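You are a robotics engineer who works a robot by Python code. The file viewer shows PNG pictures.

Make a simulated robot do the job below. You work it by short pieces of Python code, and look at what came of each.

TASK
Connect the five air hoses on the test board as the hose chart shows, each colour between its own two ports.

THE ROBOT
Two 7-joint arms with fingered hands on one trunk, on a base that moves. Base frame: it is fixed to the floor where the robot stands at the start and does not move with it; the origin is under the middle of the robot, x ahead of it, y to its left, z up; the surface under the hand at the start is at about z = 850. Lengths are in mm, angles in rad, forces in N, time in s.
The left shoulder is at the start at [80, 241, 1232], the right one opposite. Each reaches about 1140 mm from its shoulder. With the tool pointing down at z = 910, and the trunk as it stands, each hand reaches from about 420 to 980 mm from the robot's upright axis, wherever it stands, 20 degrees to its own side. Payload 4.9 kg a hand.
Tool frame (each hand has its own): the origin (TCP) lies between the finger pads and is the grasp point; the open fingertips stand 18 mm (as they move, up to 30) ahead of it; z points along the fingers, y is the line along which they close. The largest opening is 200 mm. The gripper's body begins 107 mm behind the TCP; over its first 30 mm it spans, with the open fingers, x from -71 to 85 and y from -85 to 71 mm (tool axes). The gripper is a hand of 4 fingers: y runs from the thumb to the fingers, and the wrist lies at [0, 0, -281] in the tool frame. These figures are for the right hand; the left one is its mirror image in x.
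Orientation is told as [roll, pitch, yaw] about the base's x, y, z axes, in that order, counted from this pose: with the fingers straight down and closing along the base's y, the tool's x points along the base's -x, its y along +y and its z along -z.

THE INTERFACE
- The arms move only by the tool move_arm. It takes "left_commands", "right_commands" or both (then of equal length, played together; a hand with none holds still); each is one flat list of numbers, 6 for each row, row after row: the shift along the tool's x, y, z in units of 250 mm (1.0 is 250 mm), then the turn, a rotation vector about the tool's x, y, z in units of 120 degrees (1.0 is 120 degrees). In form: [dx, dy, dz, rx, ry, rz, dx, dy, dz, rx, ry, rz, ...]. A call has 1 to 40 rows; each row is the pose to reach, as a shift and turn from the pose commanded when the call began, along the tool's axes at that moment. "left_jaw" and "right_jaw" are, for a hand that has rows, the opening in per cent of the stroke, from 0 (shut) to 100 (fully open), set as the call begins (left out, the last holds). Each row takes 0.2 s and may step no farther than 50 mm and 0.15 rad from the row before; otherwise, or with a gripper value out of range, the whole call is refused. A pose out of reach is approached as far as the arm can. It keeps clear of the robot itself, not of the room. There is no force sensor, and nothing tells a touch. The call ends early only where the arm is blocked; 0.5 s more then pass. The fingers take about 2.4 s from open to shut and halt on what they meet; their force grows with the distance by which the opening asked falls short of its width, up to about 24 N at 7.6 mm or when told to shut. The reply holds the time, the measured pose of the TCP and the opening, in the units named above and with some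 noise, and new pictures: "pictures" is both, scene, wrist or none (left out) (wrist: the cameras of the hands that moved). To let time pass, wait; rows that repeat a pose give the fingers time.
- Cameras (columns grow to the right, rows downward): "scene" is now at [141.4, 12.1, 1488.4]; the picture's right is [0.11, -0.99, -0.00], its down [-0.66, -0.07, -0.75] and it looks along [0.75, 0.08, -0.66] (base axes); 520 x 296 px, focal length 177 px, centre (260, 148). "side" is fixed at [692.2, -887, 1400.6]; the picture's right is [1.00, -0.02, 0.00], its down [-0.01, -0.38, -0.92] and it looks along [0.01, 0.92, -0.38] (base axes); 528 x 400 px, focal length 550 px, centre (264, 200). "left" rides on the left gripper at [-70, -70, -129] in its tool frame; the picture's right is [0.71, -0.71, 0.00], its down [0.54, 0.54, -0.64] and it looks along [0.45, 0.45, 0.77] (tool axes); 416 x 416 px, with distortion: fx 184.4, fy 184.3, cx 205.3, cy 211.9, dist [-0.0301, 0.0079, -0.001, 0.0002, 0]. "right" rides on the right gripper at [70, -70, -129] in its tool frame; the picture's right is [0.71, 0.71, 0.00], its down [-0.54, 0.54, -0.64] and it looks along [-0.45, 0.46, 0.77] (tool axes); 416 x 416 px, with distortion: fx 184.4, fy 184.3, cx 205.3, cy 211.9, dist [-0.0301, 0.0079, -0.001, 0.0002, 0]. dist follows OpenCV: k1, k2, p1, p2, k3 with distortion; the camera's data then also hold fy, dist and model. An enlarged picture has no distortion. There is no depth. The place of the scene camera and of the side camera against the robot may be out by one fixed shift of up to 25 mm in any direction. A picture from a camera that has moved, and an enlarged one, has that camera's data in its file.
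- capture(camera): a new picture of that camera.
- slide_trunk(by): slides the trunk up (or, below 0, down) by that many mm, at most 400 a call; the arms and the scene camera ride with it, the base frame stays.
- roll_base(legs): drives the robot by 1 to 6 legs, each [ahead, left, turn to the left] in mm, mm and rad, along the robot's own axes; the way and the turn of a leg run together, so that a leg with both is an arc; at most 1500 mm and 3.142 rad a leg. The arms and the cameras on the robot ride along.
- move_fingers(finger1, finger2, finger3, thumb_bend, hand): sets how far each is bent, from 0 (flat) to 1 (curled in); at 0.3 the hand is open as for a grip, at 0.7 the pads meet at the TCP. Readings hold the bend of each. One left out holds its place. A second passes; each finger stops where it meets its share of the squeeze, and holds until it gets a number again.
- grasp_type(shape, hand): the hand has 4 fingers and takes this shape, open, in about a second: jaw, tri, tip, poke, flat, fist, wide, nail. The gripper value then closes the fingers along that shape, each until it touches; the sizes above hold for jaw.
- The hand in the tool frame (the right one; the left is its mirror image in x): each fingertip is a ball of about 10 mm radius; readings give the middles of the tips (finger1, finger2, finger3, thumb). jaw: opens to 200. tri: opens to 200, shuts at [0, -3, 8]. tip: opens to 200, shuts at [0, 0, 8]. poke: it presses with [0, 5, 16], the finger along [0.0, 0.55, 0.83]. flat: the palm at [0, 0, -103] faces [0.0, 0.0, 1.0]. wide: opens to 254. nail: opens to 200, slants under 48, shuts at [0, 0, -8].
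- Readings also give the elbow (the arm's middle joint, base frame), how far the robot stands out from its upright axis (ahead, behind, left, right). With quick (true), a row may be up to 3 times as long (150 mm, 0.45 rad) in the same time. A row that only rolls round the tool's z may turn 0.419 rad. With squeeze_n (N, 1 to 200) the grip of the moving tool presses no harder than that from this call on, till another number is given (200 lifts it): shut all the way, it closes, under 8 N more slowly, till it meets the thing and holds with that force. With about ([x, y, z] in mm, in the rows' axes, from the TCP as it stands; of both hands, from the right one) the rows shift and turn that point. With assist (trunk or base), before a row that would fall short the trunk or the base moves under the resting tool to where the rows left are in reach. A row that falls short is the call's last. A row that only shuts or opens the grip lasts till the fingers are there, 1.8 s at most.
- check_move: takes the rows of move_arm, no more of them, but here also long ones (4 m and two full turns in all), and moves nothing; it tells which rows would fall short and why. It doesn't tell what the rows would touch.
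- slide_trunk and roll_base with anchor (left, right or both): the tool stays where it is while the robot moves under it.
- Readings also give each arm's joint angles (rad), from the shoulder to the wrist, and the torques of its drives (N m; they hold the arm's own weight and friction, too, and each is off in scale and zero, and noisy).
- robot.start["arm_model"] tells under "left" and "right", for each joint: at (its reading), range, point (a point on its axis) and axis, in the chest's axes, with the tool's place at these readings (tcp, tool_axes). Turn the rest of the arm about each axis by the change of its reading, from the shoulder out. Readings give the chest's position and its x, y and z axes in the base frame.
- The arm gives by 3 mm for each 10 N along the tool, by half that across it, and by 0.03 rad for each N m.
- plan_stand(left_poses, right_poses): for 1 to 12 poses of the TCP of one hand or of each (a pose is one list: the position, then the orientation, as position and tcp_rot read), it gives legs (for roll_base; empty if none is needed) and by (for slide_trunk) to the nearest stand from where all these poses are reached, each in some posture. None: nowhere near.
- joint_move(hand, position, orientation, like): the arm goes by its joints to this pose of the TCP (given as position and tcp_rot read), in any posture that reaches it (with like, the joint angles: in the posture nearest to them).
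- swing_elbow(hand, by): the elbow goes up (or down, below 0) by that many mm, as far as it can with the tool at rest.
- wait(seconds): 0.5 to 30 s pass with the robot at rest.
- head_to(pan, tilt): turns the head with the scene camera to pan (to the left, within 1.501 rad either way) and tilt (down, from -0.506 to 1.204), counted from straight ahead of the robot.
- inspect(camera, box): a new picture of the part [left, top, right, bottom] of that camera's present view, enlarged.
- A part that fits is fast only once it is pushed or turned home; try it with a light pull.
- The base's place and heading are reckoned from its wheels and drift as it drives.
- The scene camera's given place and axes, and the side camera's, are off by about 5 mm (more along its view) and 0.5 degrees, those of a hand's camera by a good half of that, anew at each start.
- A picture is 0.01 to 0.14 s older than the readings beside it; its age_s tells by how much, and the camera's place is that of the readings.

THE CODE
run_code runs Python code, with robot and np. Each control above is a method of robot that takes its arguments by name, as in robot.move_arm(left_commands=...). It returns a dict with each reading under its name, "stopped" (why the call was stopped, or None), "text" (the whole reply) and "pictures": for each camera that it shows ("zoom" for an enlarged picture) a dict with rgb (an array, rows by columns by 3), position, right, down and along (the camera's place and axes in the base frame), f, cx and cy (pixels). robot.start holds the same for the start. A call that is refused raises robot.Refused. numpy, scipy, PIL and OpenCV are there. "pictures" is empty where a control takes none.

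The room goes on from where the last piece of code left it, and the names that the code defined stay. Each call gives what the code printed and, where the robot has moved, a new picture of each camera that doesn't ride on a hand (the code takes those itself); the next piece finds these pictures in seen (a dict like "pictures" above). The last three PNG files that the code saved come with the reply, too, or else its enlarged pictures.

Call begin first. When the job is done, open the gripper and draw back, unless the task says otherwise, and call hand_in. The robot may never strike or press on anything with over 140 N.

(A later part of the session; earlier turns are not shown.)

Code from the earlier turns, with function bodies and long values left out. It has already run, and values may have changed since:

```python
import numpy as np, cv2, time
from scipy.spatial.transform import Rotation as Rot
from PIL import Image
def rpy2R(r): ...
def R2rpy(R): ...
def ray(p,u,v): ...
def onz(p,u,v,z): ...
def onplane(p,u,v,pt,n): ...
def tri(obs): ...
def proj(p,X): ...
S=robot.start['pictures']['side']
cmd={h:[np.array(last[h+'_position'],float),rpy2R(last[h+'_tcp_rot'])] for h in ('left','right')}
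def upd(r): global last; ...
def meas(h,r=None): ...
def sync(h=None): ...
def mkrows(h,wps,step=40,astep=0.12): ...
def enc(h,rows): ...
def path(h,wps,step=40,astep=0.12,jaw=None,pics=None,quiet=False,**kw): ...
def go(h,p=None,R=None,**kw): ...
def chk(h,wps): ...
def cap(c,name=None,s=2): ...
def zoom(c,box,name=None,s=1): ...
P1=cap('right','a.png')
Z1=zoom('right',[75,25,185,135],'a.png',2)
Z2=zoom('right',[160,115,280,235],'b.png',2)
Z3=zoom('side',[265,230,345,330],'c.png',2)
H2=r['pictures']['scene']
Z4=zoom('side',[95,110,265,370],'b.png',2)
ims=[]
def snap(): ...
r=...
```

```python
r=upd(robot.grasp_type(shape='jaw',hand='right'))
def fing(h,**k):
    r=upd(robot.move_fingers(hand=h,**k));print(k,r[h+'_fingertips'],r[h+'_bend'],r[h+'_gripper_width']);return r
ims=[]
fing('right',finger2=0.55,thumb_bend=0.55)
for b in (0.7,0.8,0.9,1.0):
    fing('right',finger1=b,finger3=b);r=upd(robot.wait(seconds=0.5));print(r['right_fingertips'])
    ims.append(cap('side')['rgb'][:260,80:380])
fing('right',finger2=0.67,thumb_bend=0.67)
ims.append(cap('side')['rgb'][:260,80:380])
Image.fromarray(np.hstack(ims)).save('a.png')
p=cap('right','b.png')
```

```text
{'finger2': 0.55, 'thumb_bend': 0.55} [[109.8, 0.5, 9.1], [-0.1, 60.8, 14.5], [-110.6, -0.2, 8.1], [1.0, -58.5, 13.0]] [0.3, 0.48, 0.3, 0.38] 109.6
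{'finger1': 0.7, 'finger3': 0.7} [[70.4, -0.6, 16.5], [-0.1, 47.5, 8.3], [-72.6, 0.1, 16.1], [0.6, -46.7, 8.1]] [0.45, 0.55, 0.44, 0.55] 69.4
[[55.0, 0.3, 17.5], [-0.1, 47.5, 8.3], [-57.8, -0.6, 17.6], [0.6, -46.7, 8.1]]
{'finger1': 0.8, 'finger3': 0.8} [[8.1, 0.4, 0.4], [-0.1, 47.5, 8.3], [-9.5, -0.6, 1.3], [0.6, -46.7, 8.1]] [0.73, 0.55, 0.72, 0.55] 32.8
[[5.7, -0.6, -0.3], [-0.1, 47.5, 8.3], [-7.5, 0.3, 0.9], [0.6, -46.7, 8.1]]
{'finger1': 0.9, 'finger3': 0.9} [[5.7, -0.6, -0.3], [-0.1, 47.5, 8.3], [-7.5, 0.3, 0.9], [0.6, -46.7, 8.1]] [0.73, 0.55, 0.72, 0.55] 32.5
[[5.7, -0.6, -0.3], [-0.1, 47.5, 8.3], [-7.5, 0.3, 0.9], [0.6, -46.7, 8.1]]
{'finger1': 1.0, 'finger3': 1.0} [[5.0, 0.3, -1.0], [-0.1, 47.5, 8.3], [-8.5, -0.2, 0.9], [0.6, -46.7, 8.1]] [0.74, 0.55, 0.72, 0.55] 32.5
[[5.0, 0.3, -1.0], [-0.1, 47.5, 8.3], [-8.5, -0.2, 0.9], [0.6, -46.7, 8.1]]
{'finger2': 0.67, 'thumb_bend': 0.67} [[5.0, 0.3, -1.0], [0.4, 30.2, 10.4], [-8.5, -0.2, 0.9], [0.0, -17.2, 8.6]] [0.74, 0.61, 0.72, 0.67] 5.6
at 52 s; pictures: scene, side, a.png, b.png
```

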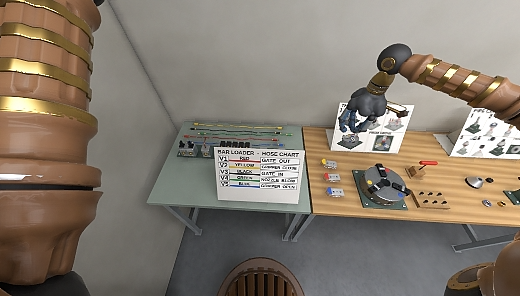

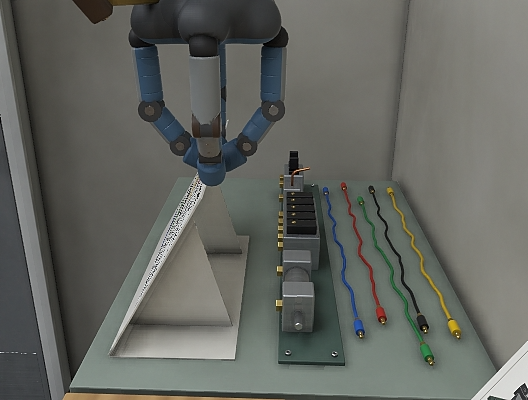

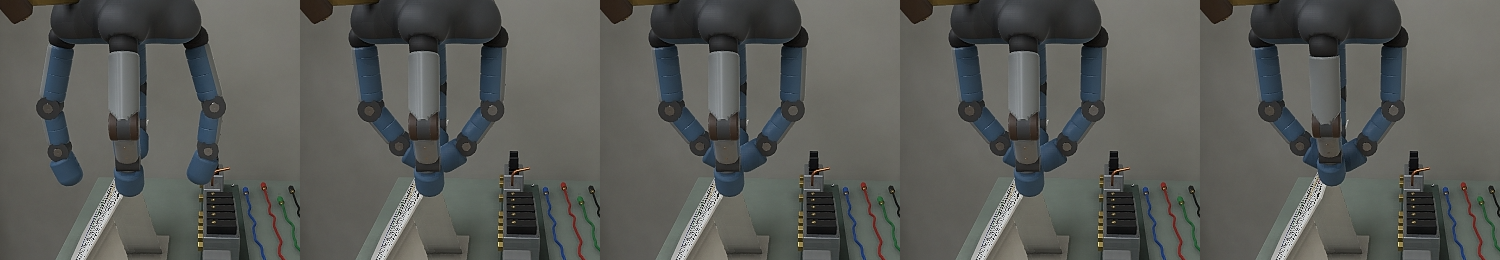

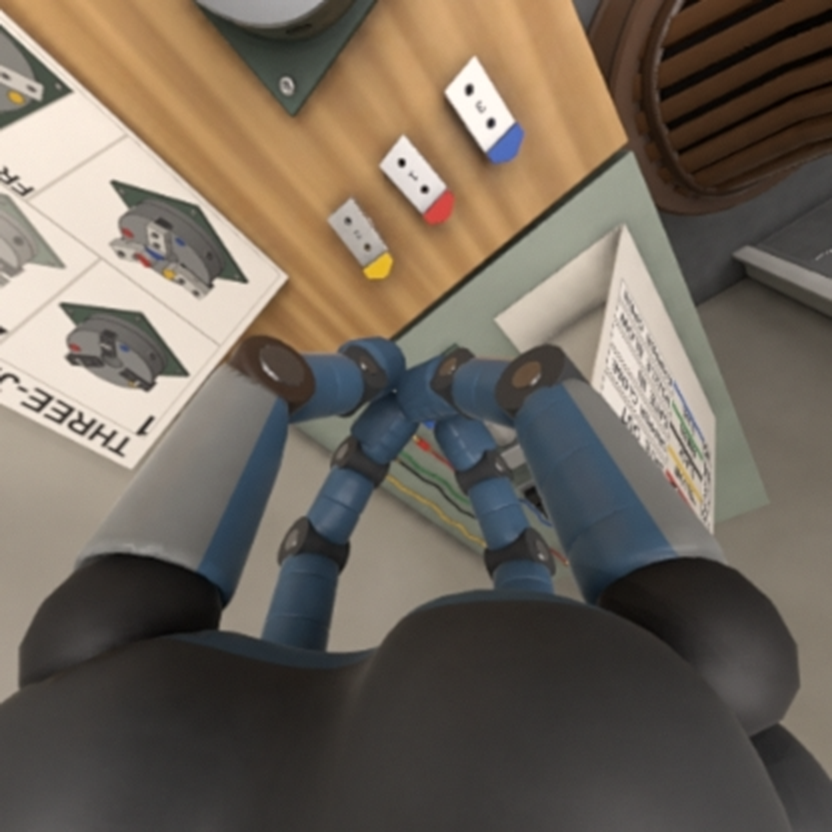

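```python
r=upd(robot.grasp_type(shape='tip',hand='right'))
r=upd(robot.grasp_type(shape='poke',hand='right'));r=upd(robot.wait(seconds=1));print(r['right_fingertips'],r['right_bend'])
ims=[]
fing('right',thumb_bend=0.55);r=upd(robot.wait(seconds=1));print(r['right_fingertips'])
fing('right',finger2=0.55);r=upd(robot.wait(seconds=1));print(r['right_fingertips'])
ims.append(cap('side')['rgb'][:260,80:380])
for b in (0.62,0.66,0.68,0.7):
    fing('right',finger2=b,thumb_bend=b)
    ims.append(cap('side')['rgb'][:260,80:380])
    if b==0.68: p=cap('right','b.png')
Image.fromarray(np.hstack(ims)).save('a.png')
```

```text
[[33.6, 0.4, -37.5], [0.3, 34.5, -39.4], [-33.8, -0.8, -39.3], [0.3, -1.6, 8.5]] [0.75, 0.75, 0.75, 0.79]
{'thumb_bend': 0.55} [[33.6, 0.4, -37.5], [0.3, 34.5, -39.4], [-33.8, -0.8, -39.3], [0.2, -36.9, 17.4]] [0.75, 0.75, 0.75, 0.31] 60.0
[[33.6, 0.4, -37.5], [0.3, 34.5, -39.4], [-33.8, -0.8, -39.3], [-0.1, -65.0, 15.4]]
{'finger2': 0.55} [[33.6, 0.4, -37.5], [0.6, 19.3, -30.5], [-33.8, -0.8, -39.3], [0.3, -43.9, 6.0]] [0.75, 0.78, 0.75, 0.55] 55.9
[[33.6, 0.4, -37.5], [-0.8, 24.5, -17.7], [-33.8, -0.8, -39.3], [0.3, -43.9, 6.0]]
{'finger2': 0.62, 'thumb_bend': 0.62} [[33.6, 0.4, -37.5], [-0.3, 15.1, -8.3], [-33.8, -0.8, -39.3], [0.5, -27.2, 6.7]] [0.75, 0.73, 0.75, 0.62] 47.3
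{'finger2': 0.66, 'thumb_bend': 0.66} [[33.6, 0.4, -37.5], [-0.3, 13.5, 2.3], [-33.8, -0.8, -39.3], [-0.1, -16.3, 6.2]] [0.75, 0.71, 0.75, 0.67] 43.0
{'finger2': 0.68, 'thumb_bend': 0.68} [[33.6, 0.4, -37.5], [-0.1, 13.6, 8.1], [-33.8, -0.8, -39.3], [-0.5, -12.0, 7.2]] [0.75, 0.68, 0.75, 0.69] 42.5
{'finger2': 0.7, 'thumb_bend': 0.7} [[33.6, 0.4, -37.5], [0.8, 10.7, 7.9], [-33.8, -0.8, -39.3], [0.3, -8.0, 7.9]] [0.75, 0.7, 0.75, 0.71] 42.0
at 65 s; pictures: scene, side, b.png, a.png
```

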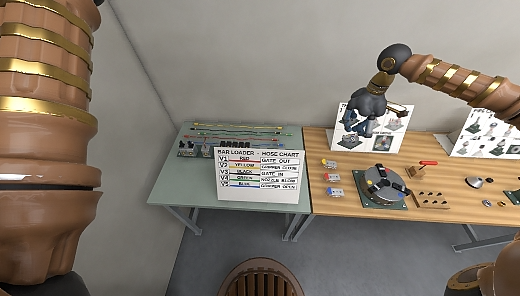

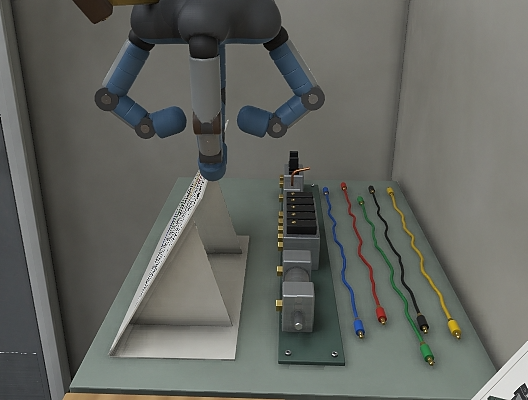

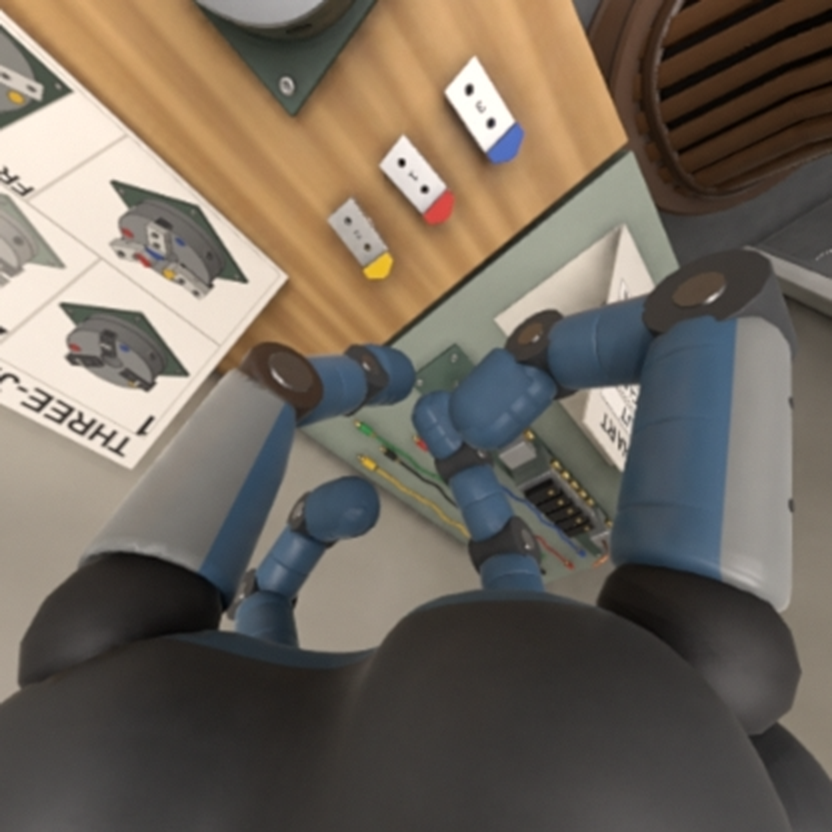

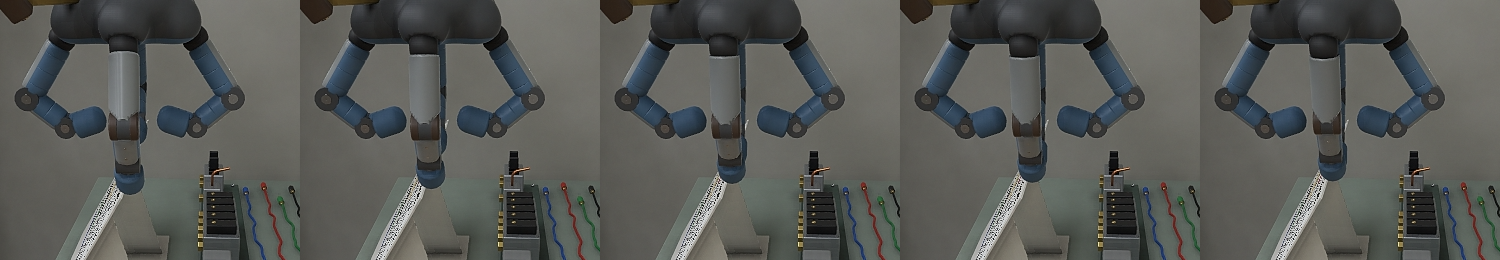

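```python
psi=-0.058
ex=np.array([np.cos(psi),np.sin(psi),0]);ey=np.array([-np.sin(psi),np.cos(psi),0]);ez=np.array([0,0,1.])
def Rzy(z,y):
    z=np.array(z,float);z/=np.linalg.norm(z);y=np.array(y,float);y-=z*(y@z);y/=np.linalg.norm(y);return np.stack([np.cross(y,z),y,z],1)
fing('right',finger2=0.58,thumb_bend=0.58)
a=np.radians(29.5);dn=-np.sin(a)*ex-np.cos(a)*ez;nn=np.cos(a)*ex-np.sin(a)*ez
Rc=Rzy(dn,-nn);print(R2rpy(Rc))
top=np.array([627,15,1122.])
chk('right',[(top-dn*100,Rc),(top,Rc)])
r=go('right',[660,-150,1290])
r=go('right',top-dn*70,Rc)
print(r['right_joint angles'],r['right_elbow'],r['right_fingertips'])
p=cap('right','a.png');Z=zoom('side',[150,20,330,240],'b.png',2)
```

```text
{'finger2': 0.58, 'thumb_bend': 0.58} [[33.6, 0.4, -37.5], [0.1, 27.9, 9.6], [-33.8, -0.8, -39.3], [0.4, -44.2, 10.4]] [0.75, 0.62, 0.75, 0.58] 58.9
[0.515 0.    1.513]
every row is in reach
right fingertips at the last pose, as now bent (base frame): [[643.0, -20.0, 1156.0], [597.0, 17.0, 1129.0], [647.0, 48.0, 1157.0], [660.0, 13.0, 1093.0]]
right at [ 659.3 -149.4 1293. ] rpy [ 0.003 -0.002  0.001] err [-0.7  0.6  3. ] 0.004 w 53.3 t 68.1
right at [ 660.1   14.9 1185.8] rpy [ 0.509 -0.003  1.516] err [-1.312  1.898  2.875] 0.007 w 53.3 t 71.4
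[0.243, 1.368, -1.496, 1.192, 1.792, -1.829, -2.089] [514.2, -305.0, 1445.1] [[33.6, 0.4, -37.5], [-0.5, 42.2, 8.2], [-33.8, -0.8, -39.3], [0.2, -39.3, 6.8]]
at 71 s; pictures: scene, side, a.png, b.png
```

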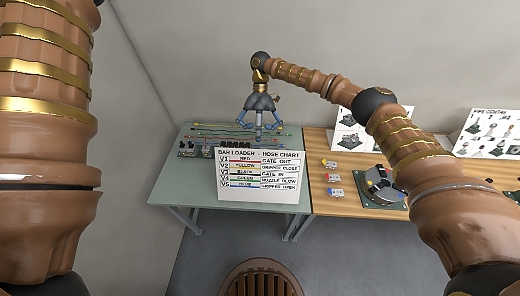

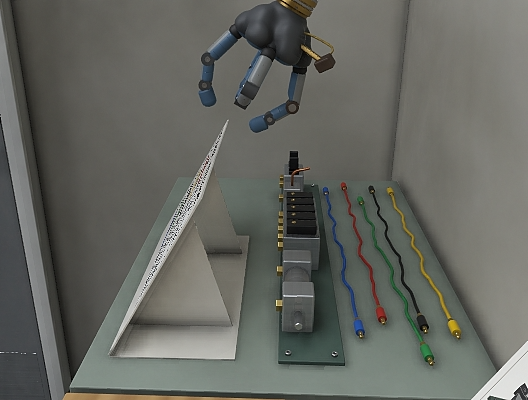

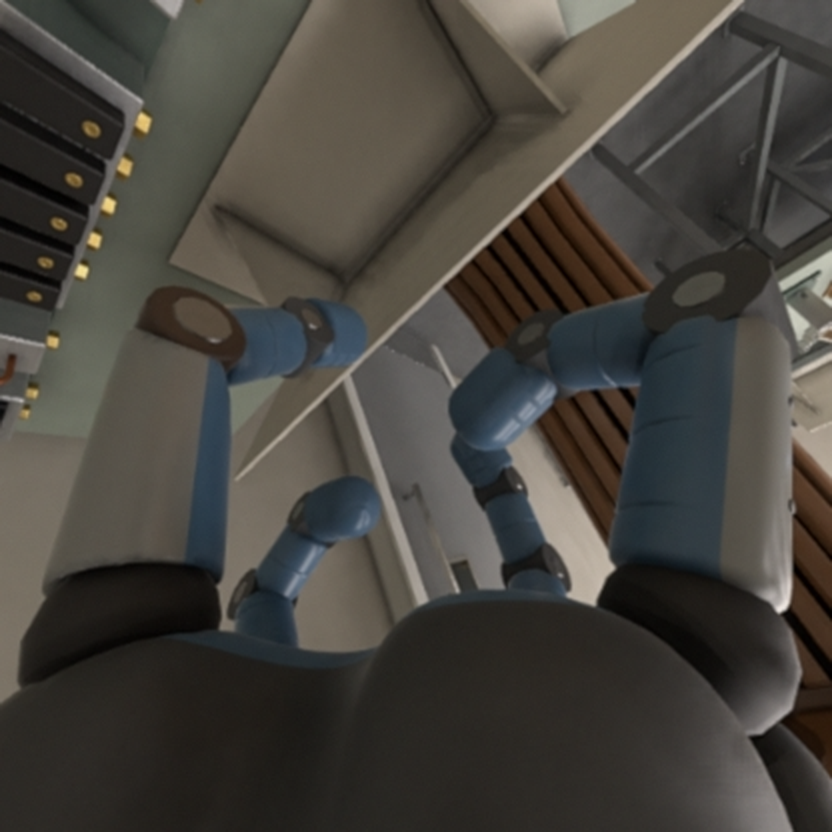

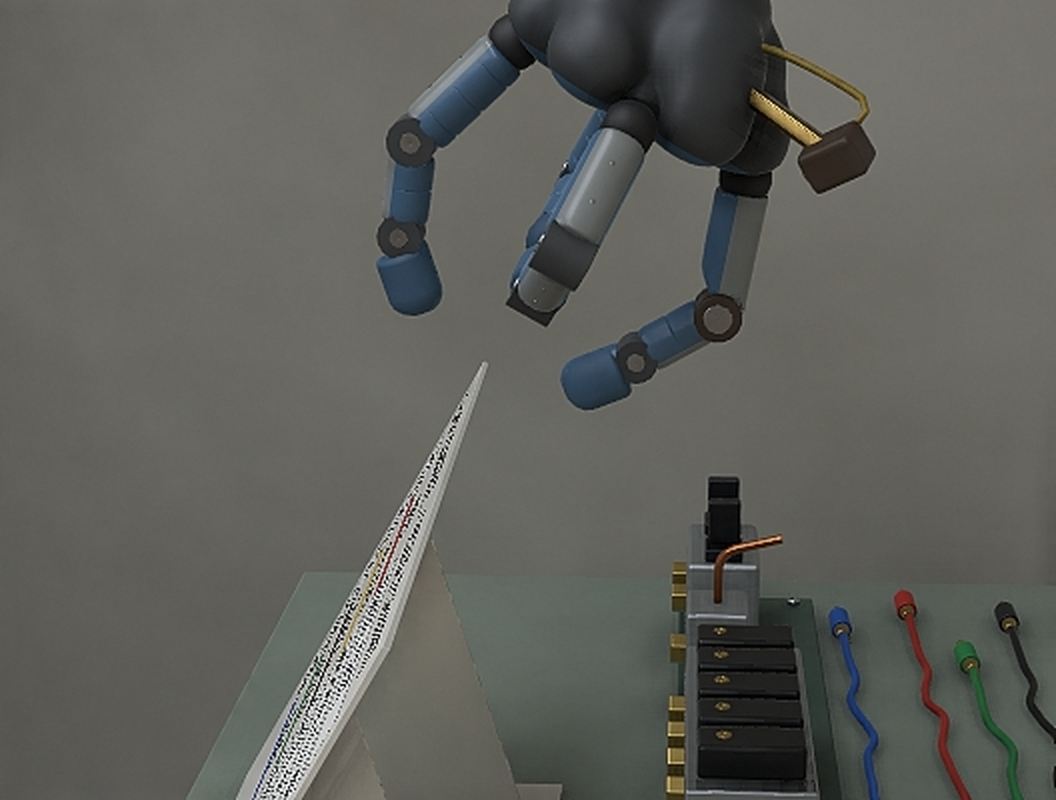

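```python
def plane(p,a,b):
    o,d1=ray(p,*a);_,d2=ray(p,*b);n=np.cross(d1,d2);return o,n/np.linalg.norm(n)
o,n=plane(Z,(485/2,363/2),(389/2,647/2))
for u,v in [(238,478),(440,285),(600,131),(735,5)]: print(onplane(p,u/2,v/2,o,n))
print(tri([(p,238/2,478/2),(Z,485/2,363/2),(Z2,760/2,507/2)]))
print('base far back',tri([(p,170/2,262/2),(Z4,741/2,388/2),(Z2,530/2,240/2)]))
print('g1 top',tri([(p,564/2,112/2),(Z4,568/2,328/2)]),'g2 foot',tri([(p,216/2,207/2),(Z4,718/2,440/2)]))
for nme,a,b in [('V5',(143,124),(212,158)),('V4',(124,167),(275,225)),('V3',(108,206),(333,288)),('V2',(94,240),(387,348)),('V1',(81,271),(438,403)),('BLOW',(53,341),(563,541)),('CL',(33,392),(661,648)),('OP',(26,412),(705,694))]:
    print(nme,tri([(p,a[0]/2,a[1]/2),(Z2,b[0]/2,b[1]/2)]))
```

```text
[ 628.445  238.136 1099.344]
[ 620.976  -12.31  1105.614]
[ 617.25  -112.884 1106.094]
[ 616.239 -167.269 1109.171]
(array([ 638.589,  216.053, 1118.911]), [7.2, 6.2, 1.2])
base far back (array([678.49 , 214.364, 857.895]), [6.0, 3.3, 3.1])
g1 top (array([ 595.99 , -115.851, 1056.624]), [0.3, 0.3]) g2 foot (array([665.47 , 126.418, 864.055]), [3.3, 3.3])
V5 (array([741.447,  84.306, 888.586]), [1.5, 1.5])
V4 (array([743.876, 122.597, 886.824]), [1.0, 1.0])
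V3 (array([745.957, 160.042, 887.635]), [0.6, 0.6])
V2 (array([748.281, 197.316, 887.909]), [0.8, 0.8])
V1 (array([750.53 , 234.799, 887.862]), [0.4, 0.4])
BLOW (array([756.726, 337.535, 887.647]), [1.1, 1.1])
CL (array([762.046, 430.279, 888.455]), [1.1, 1.1])
OP (array([764.047, 476.318, 886.614]), [1.7, 1.7])
at 71 s; pictures: none, as the robot has not moved
```

```python
top=np.array([625,12,1112.])
r=go('right',top+dn*8,Rc,step=15)
p2=cap('right','a.png');Z=zoom('side',[150,60,330,240],'b.png',2)
```

```text
right at [ 618.8   12.2 1106.4] rpy [ 0.514 -0.002  1.511] err [-2.267 -0.028  1.363] 0.003 w 53.3 t 73.6
at 74 s; pictures: scene, side, a.png, b.png
```

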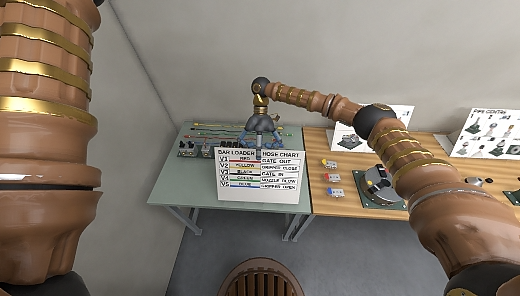

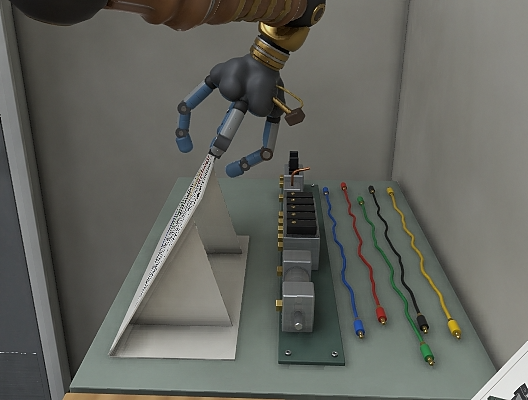

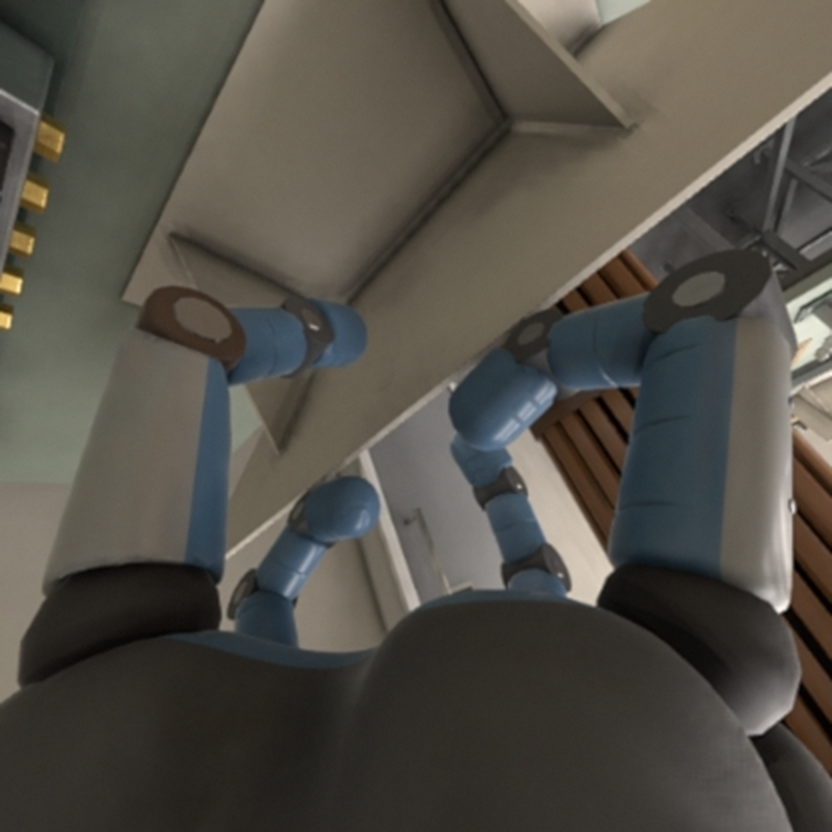

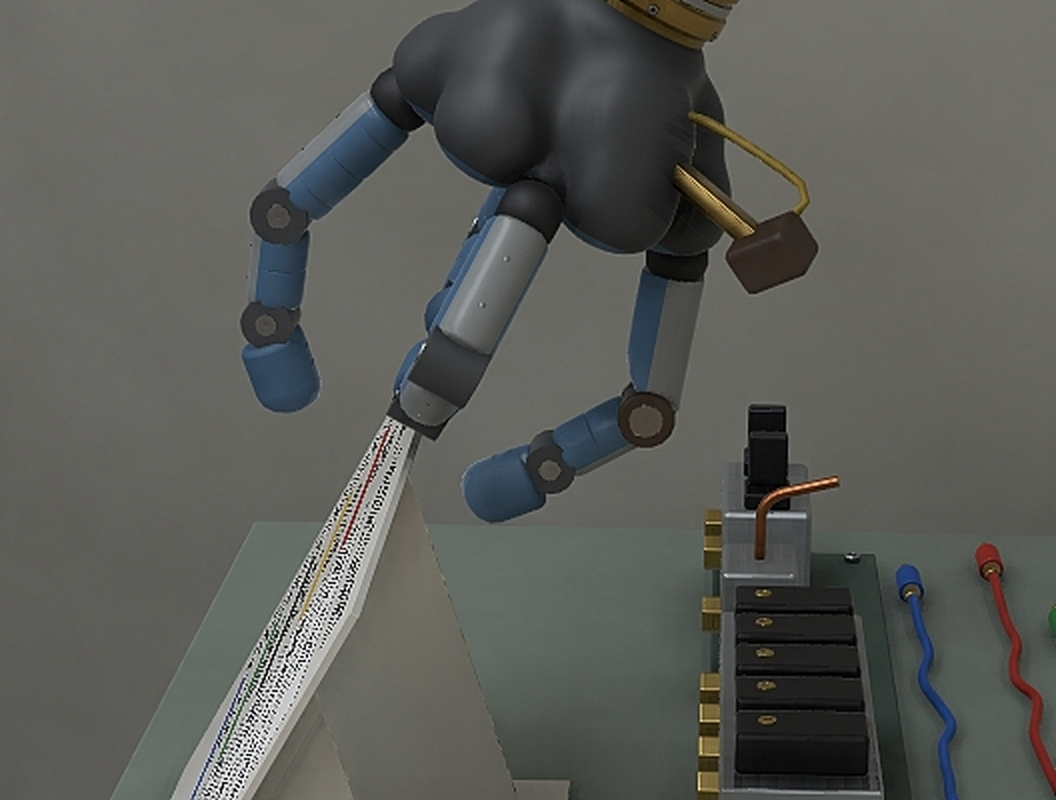

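```python
o,n=plane(p,(238/2,478/2),(735/2,5/2))
E=[onplane(p2,u/2,v/2,o,n) for u,v in [(228,556),(420,406),(640,234),(830,85)]]
pm,Rm=meas('right')
for e in E: print(e,Rm.T@(e-pm))
```

```text
[ 642.181  155.309 1116.896] [-144.271   -7.858  -16.159]
[ 634.465   -1.602 1117.833] [ 12.818  -8.701 -18.072]
[ 630.214  -86.899 1118.289] [ 98.215  -9.136 -19.037]
[ 627.99  -130.204 1118.458] [141.576  -9.331 -19.441]
at 74 s; pictures: none, as the robot has not moved
```

```python
pc=cmd['right'][0]+Rc@np.array([0,-10,-2])
r=go('right',pc,Rc,step=10)
A=zoom('side',[100,210,260,370])
fing('right',finger2=0.66,thumb_bend=0.66)
fing('right',finger2=0.74,thumb_bend=0.74)
r=upd(robot.wait(seconds=0.5));print(r['right_fingertips'],r['right_position'],r['right_joint torques'])
B=zoom('side',[100,210,260,370])
r=go('right',pc+[0,0,6],Rc,step=3);print(r['right_fingertips'],r['right_joint torques'])
Cc=zoom('side',[100,210,260,370])
Image.fromarray(np.hstack([A['rgb'],B['rgb'],Cc['rgb']])).save('a.png')
Image.fromarray(np.clip(np.abs(A['rgb'].astype(int)-Cc['rgb'])*4,0,255).astype('uint8')).save('b.png')
```

```text
right at [ 628.9   12.  1103.7] rpy [ 0.515 -0.001  1.514] err [-1.839  0.333  1.846] 0.002 w 53.3 t 74.3
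{'finger2': 0.66, 'thumb_bend': 0.66} [[33.6, 0.4, -37.5], [0.0, 23.1, 9.4], [-33.8, -0.8, -39.3], [-0.4, -17.2, 5.5]] [0.75, 0.64, 0.75, 0.68] 43.4
{'finger2': 0.74, 'thumb_bend': 0.74} [[33.6, 0.4, -37.5], [-0.1, 15.4, 9.2], [-33.8, -0.8, -39.3], [0.1, -1.0, 2.9]] [0.75, 0.67, 0.75, 0.75] 38.5
[[33.6, 0.4, -37.5], [-0.1, 17.3, 9.4], [-33.8, -0.8, -39.3], [0.7, 0.4, 2.2]] [629.1, 11.9, 1103.6] [-2.77, 36.31, 16.36, 4.93, 0.86, -0.2, 0.33]
right at [ 629.8   12.9 1110.4] rpy [ 0.514 -0.003  1.512] err [-0.939  1.233  2.546] 0.003 w 38.4 t 77.9
[[33.6, 0.4, -37.5], [-0.1, 17.3, 9.4], [-33.8, -0.8, -39.3], [0.7, 0.4, 2.2]] [-2.24, 37.31, 15.94, 5.77, 1.03, -0.27, 0.16]
at 78 s; pictures: scene, side, a.png, b.png
```

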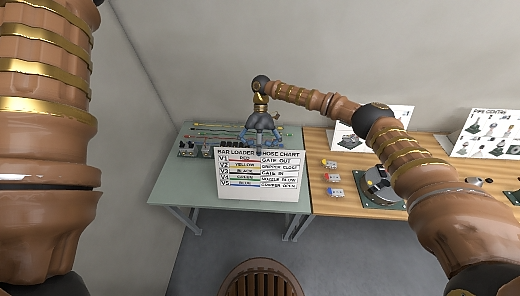

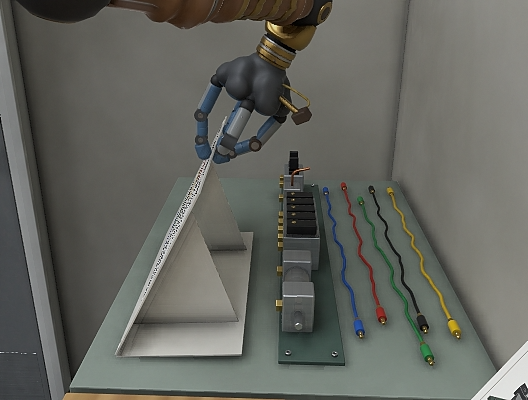

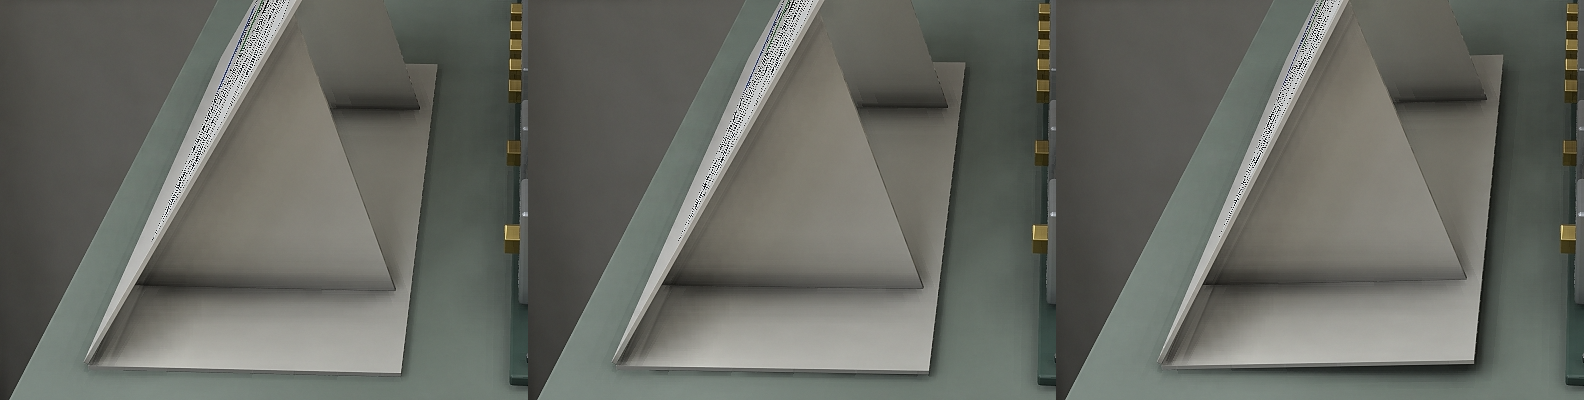

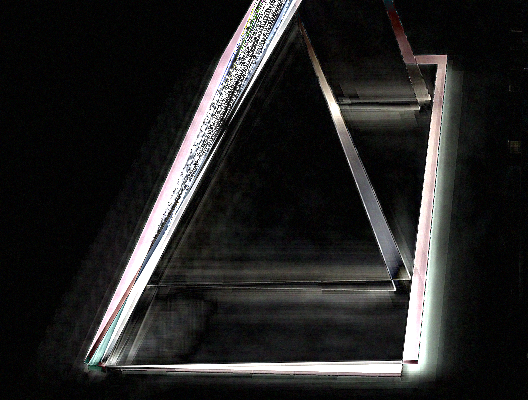

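```python
r=go('right',pc+[0,0,0],Rc,step=3)
r=upd(robot.head_to(pan=-0.35,tilt=0.9));H3=r['pictures']['scene']
Zw=zoom('scene',[230,90,480,240],'a.png',3)
r=upd(robot.head_to(pan=-1.5,tilt=0.7));H4=r['pictures']['scene'];Image.fromarray(H4['rgb']).resize((1040,592),Image.LANCZOS).save('b.png')
r=upd(robot.head_to(pan=0.3,tilt=0.8));H5=r['pictures']['scene'];Image.fromarray(H5['rgb']).resize((1040,592),Image.LANCZOS).save('c.png')
```

```text
right at [ 631.3   11.7 1103.8] rpy [ 0.517 -0.003  1.512] err [0.561 0.033 1.946] 0.004 w 38.2 t 78.7
at 84 s; pictures: scene, side, a.png, b.png, c.png
```

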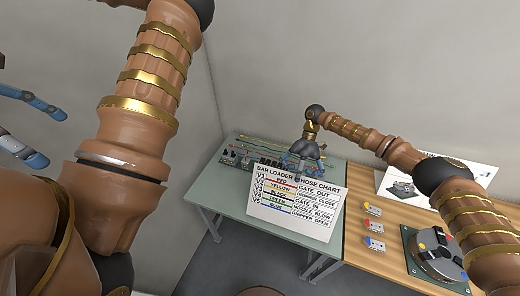

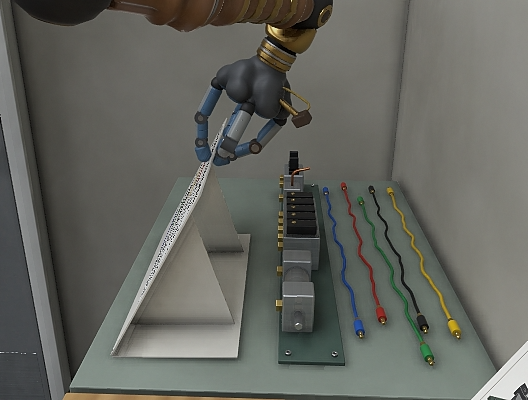

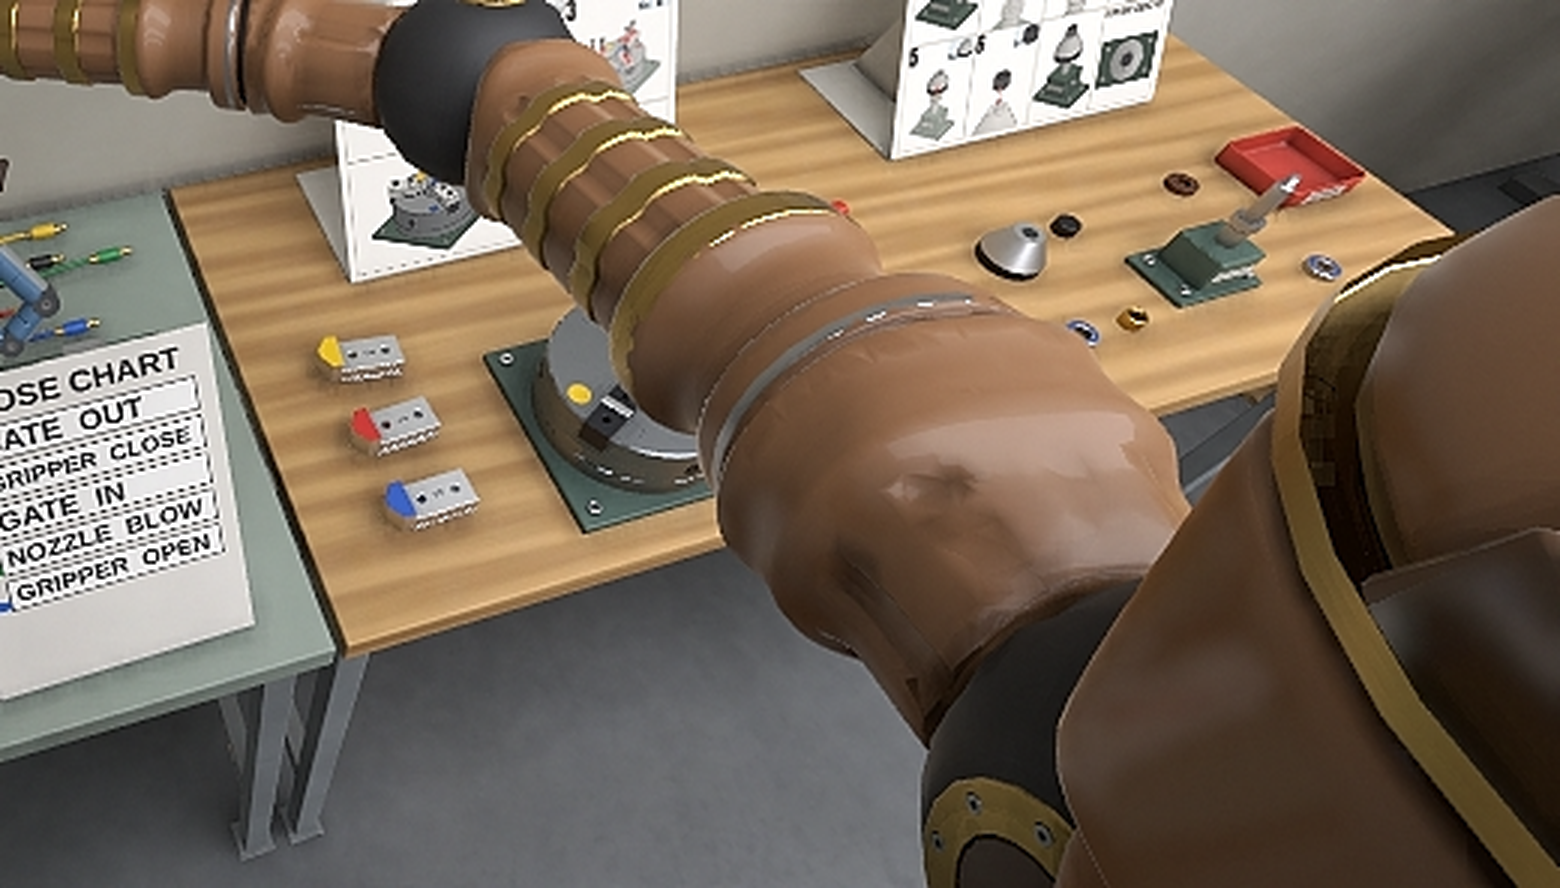

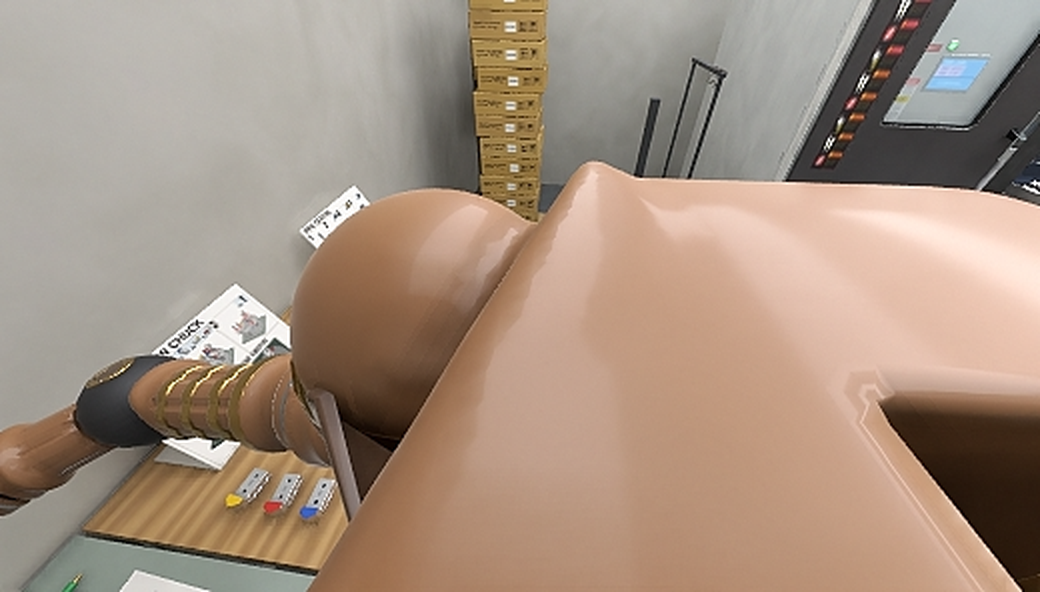

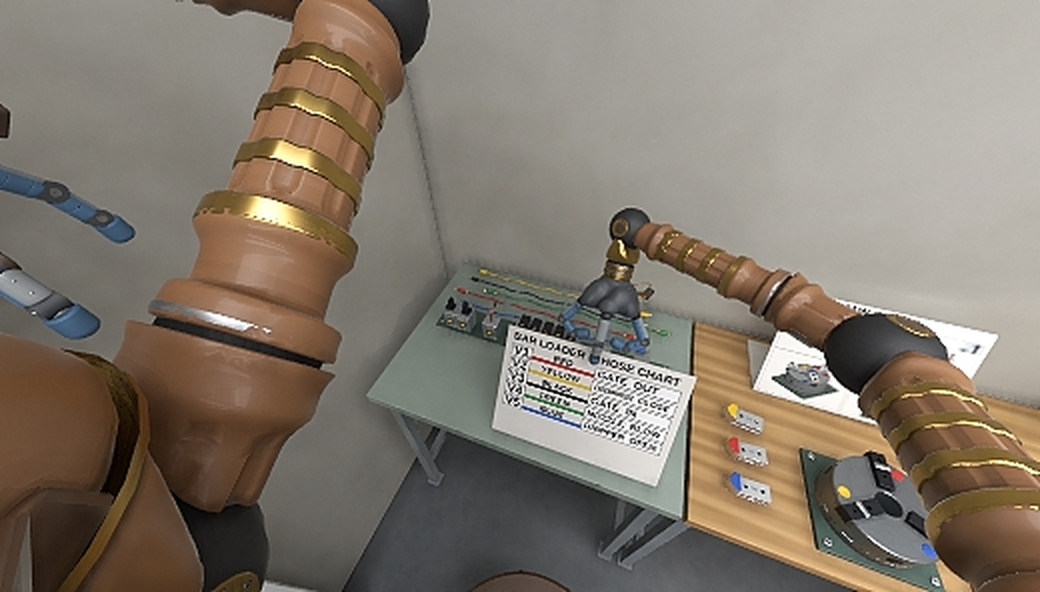

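```python
def topview(p,x0,x1,y0,y1,z=850,s=1.0,grid=100):
    ys=np.arange(y1,y0,-1/s);xs=np.arange(x1,x0,-1/s)
    Y,X=np.meshgrid(ys,xs);uv=proj(p,np.stack([X.ravel(),Y.ravel(),np.full(X.size,z)],1)).reshape(*X.shape,2).astype('float32')
    im=cv2.remap(np.ascontiguousarray(p['rgb']),uv[...,0]-0.5,uv[...,1]-0.5,cv2.INTER_CUBIC)
    if grid:
        for x in np.arange(np.ceil(x0/grid)*grid,x1,grid):
            r_=int(round((x1-x)*s));cv2.line(im,(0,r_),(8,r_),(255,0,0),1);cv2.putText(im,str(int(x)),(10,r_+4),0,0.4,(255,0,0),1)
            for y in np.arange(np.ceil(y0/grid)*grid,y1,grid): cv2.drawMarker(im,(int(round((y1-y)*s)),r_),(255,0,255),0,5,1)
        for y in np.arange(np.ceil(y0/grid)*grid,y1,grid):
            c_=int(round((y1-y)*s));cv2.putText(im,str(int(y)),(c_-15,12),0,0.4,(255,0,0),1)
    return im
Image.fromarray(np.vstack([topview(Zw,250,1100,-1900,-100,s=0.8),topview(H5,250,1200,-900,900,s=0.8)])).save('a.png')
print('wall foot',[onz(H5,u/2,v/2,0) for u,v in [(345,580),(410,445)]])
```

```text
wall foot [array([ 85.648, 739.369,   0.   ]), array([630.079, 758.113,   0.   ])]
at 84 s; pictures: a.png
```

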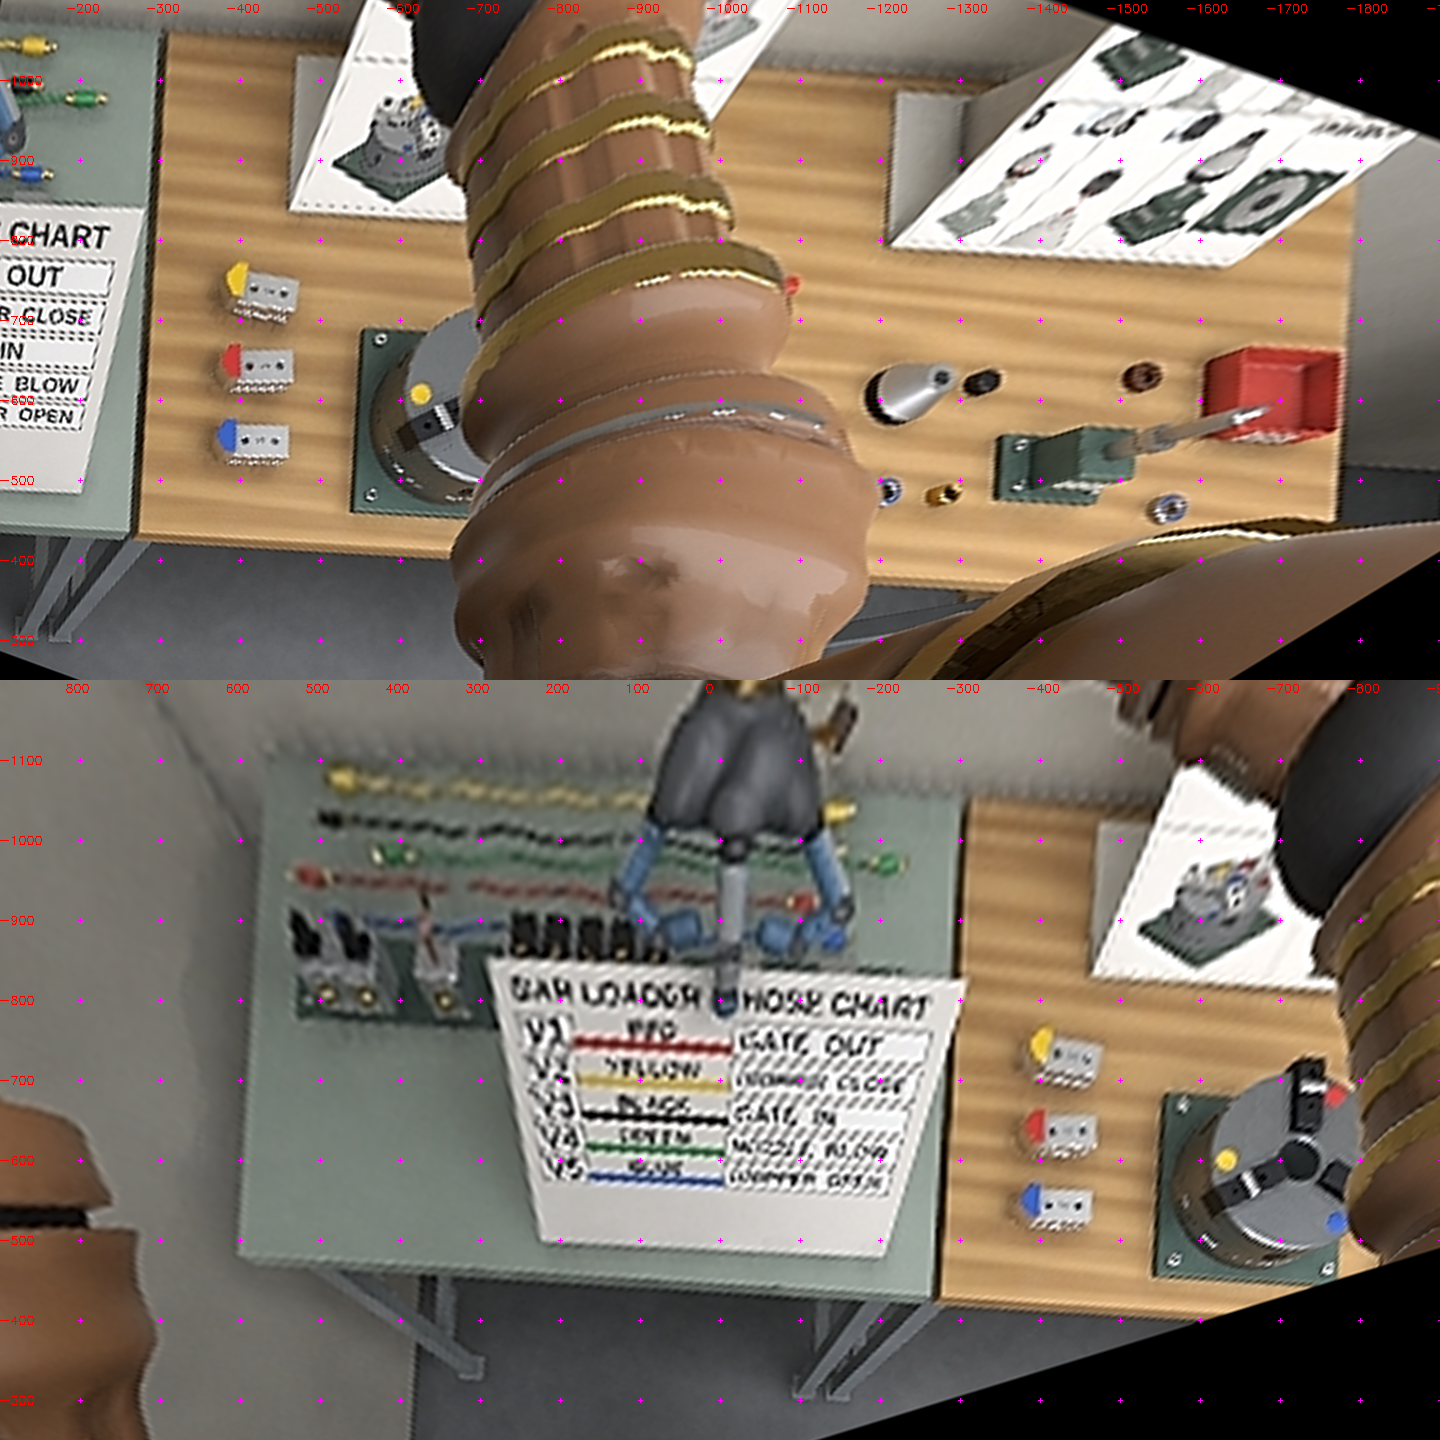

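```python
chart_home_pc=pc.copy();chart_home_R=Rc.copy()
foot=np.array([478,20,851.])
def piv(ang):
    Q=Rot.from_rotvec(-ey*ang).as_matrix();return foot+Q@(pc-foot),Q@Rc
print(piv(0.21))
r=path('right',[piv(a) for a in np.linspace(0.02,0.21,10)],step=10)
Za=zoom('side',[60,80,330,380],'a.png',2)
r=go('right',cmd['right'][0]+[0,0,25],step=5)
r=upd(robot.wait(seconds=2))
Zb=zoom('side',[60,80,330,380],'b.png',2)
Pa=cap('right','c.png');print(r['right_fingertips'])
```

```text
(array([ 575.179,   14.893, 1128.23 ]), array([[-0.058, -0.952, -0.3  ],
       [-0.998,  0.055,  0.017],
       [ 0.   ,  0.3  , -0.954]]))
right at [ 574.2   15.3 1129.8] rpy [0.301 0.002 1.512] err [-0.979  0.407  1.57 ] 0.004 w 38.2 t 86.2
right at [ 573.9   14.6 1155.1] rpy [0.302 0.    1.513] err [-1.279 -0.293  1.87 ] 0.003 w 37.5 t 87.5
[[33.6, 0.4, -37.5], [-0.7, 18.0, 9.7], [-33.8, -0.8, -39.3], [-0.6, 2.8, 2.1]]
at 90 s; pictures: scene, side, a.png, b.png, c.png
```

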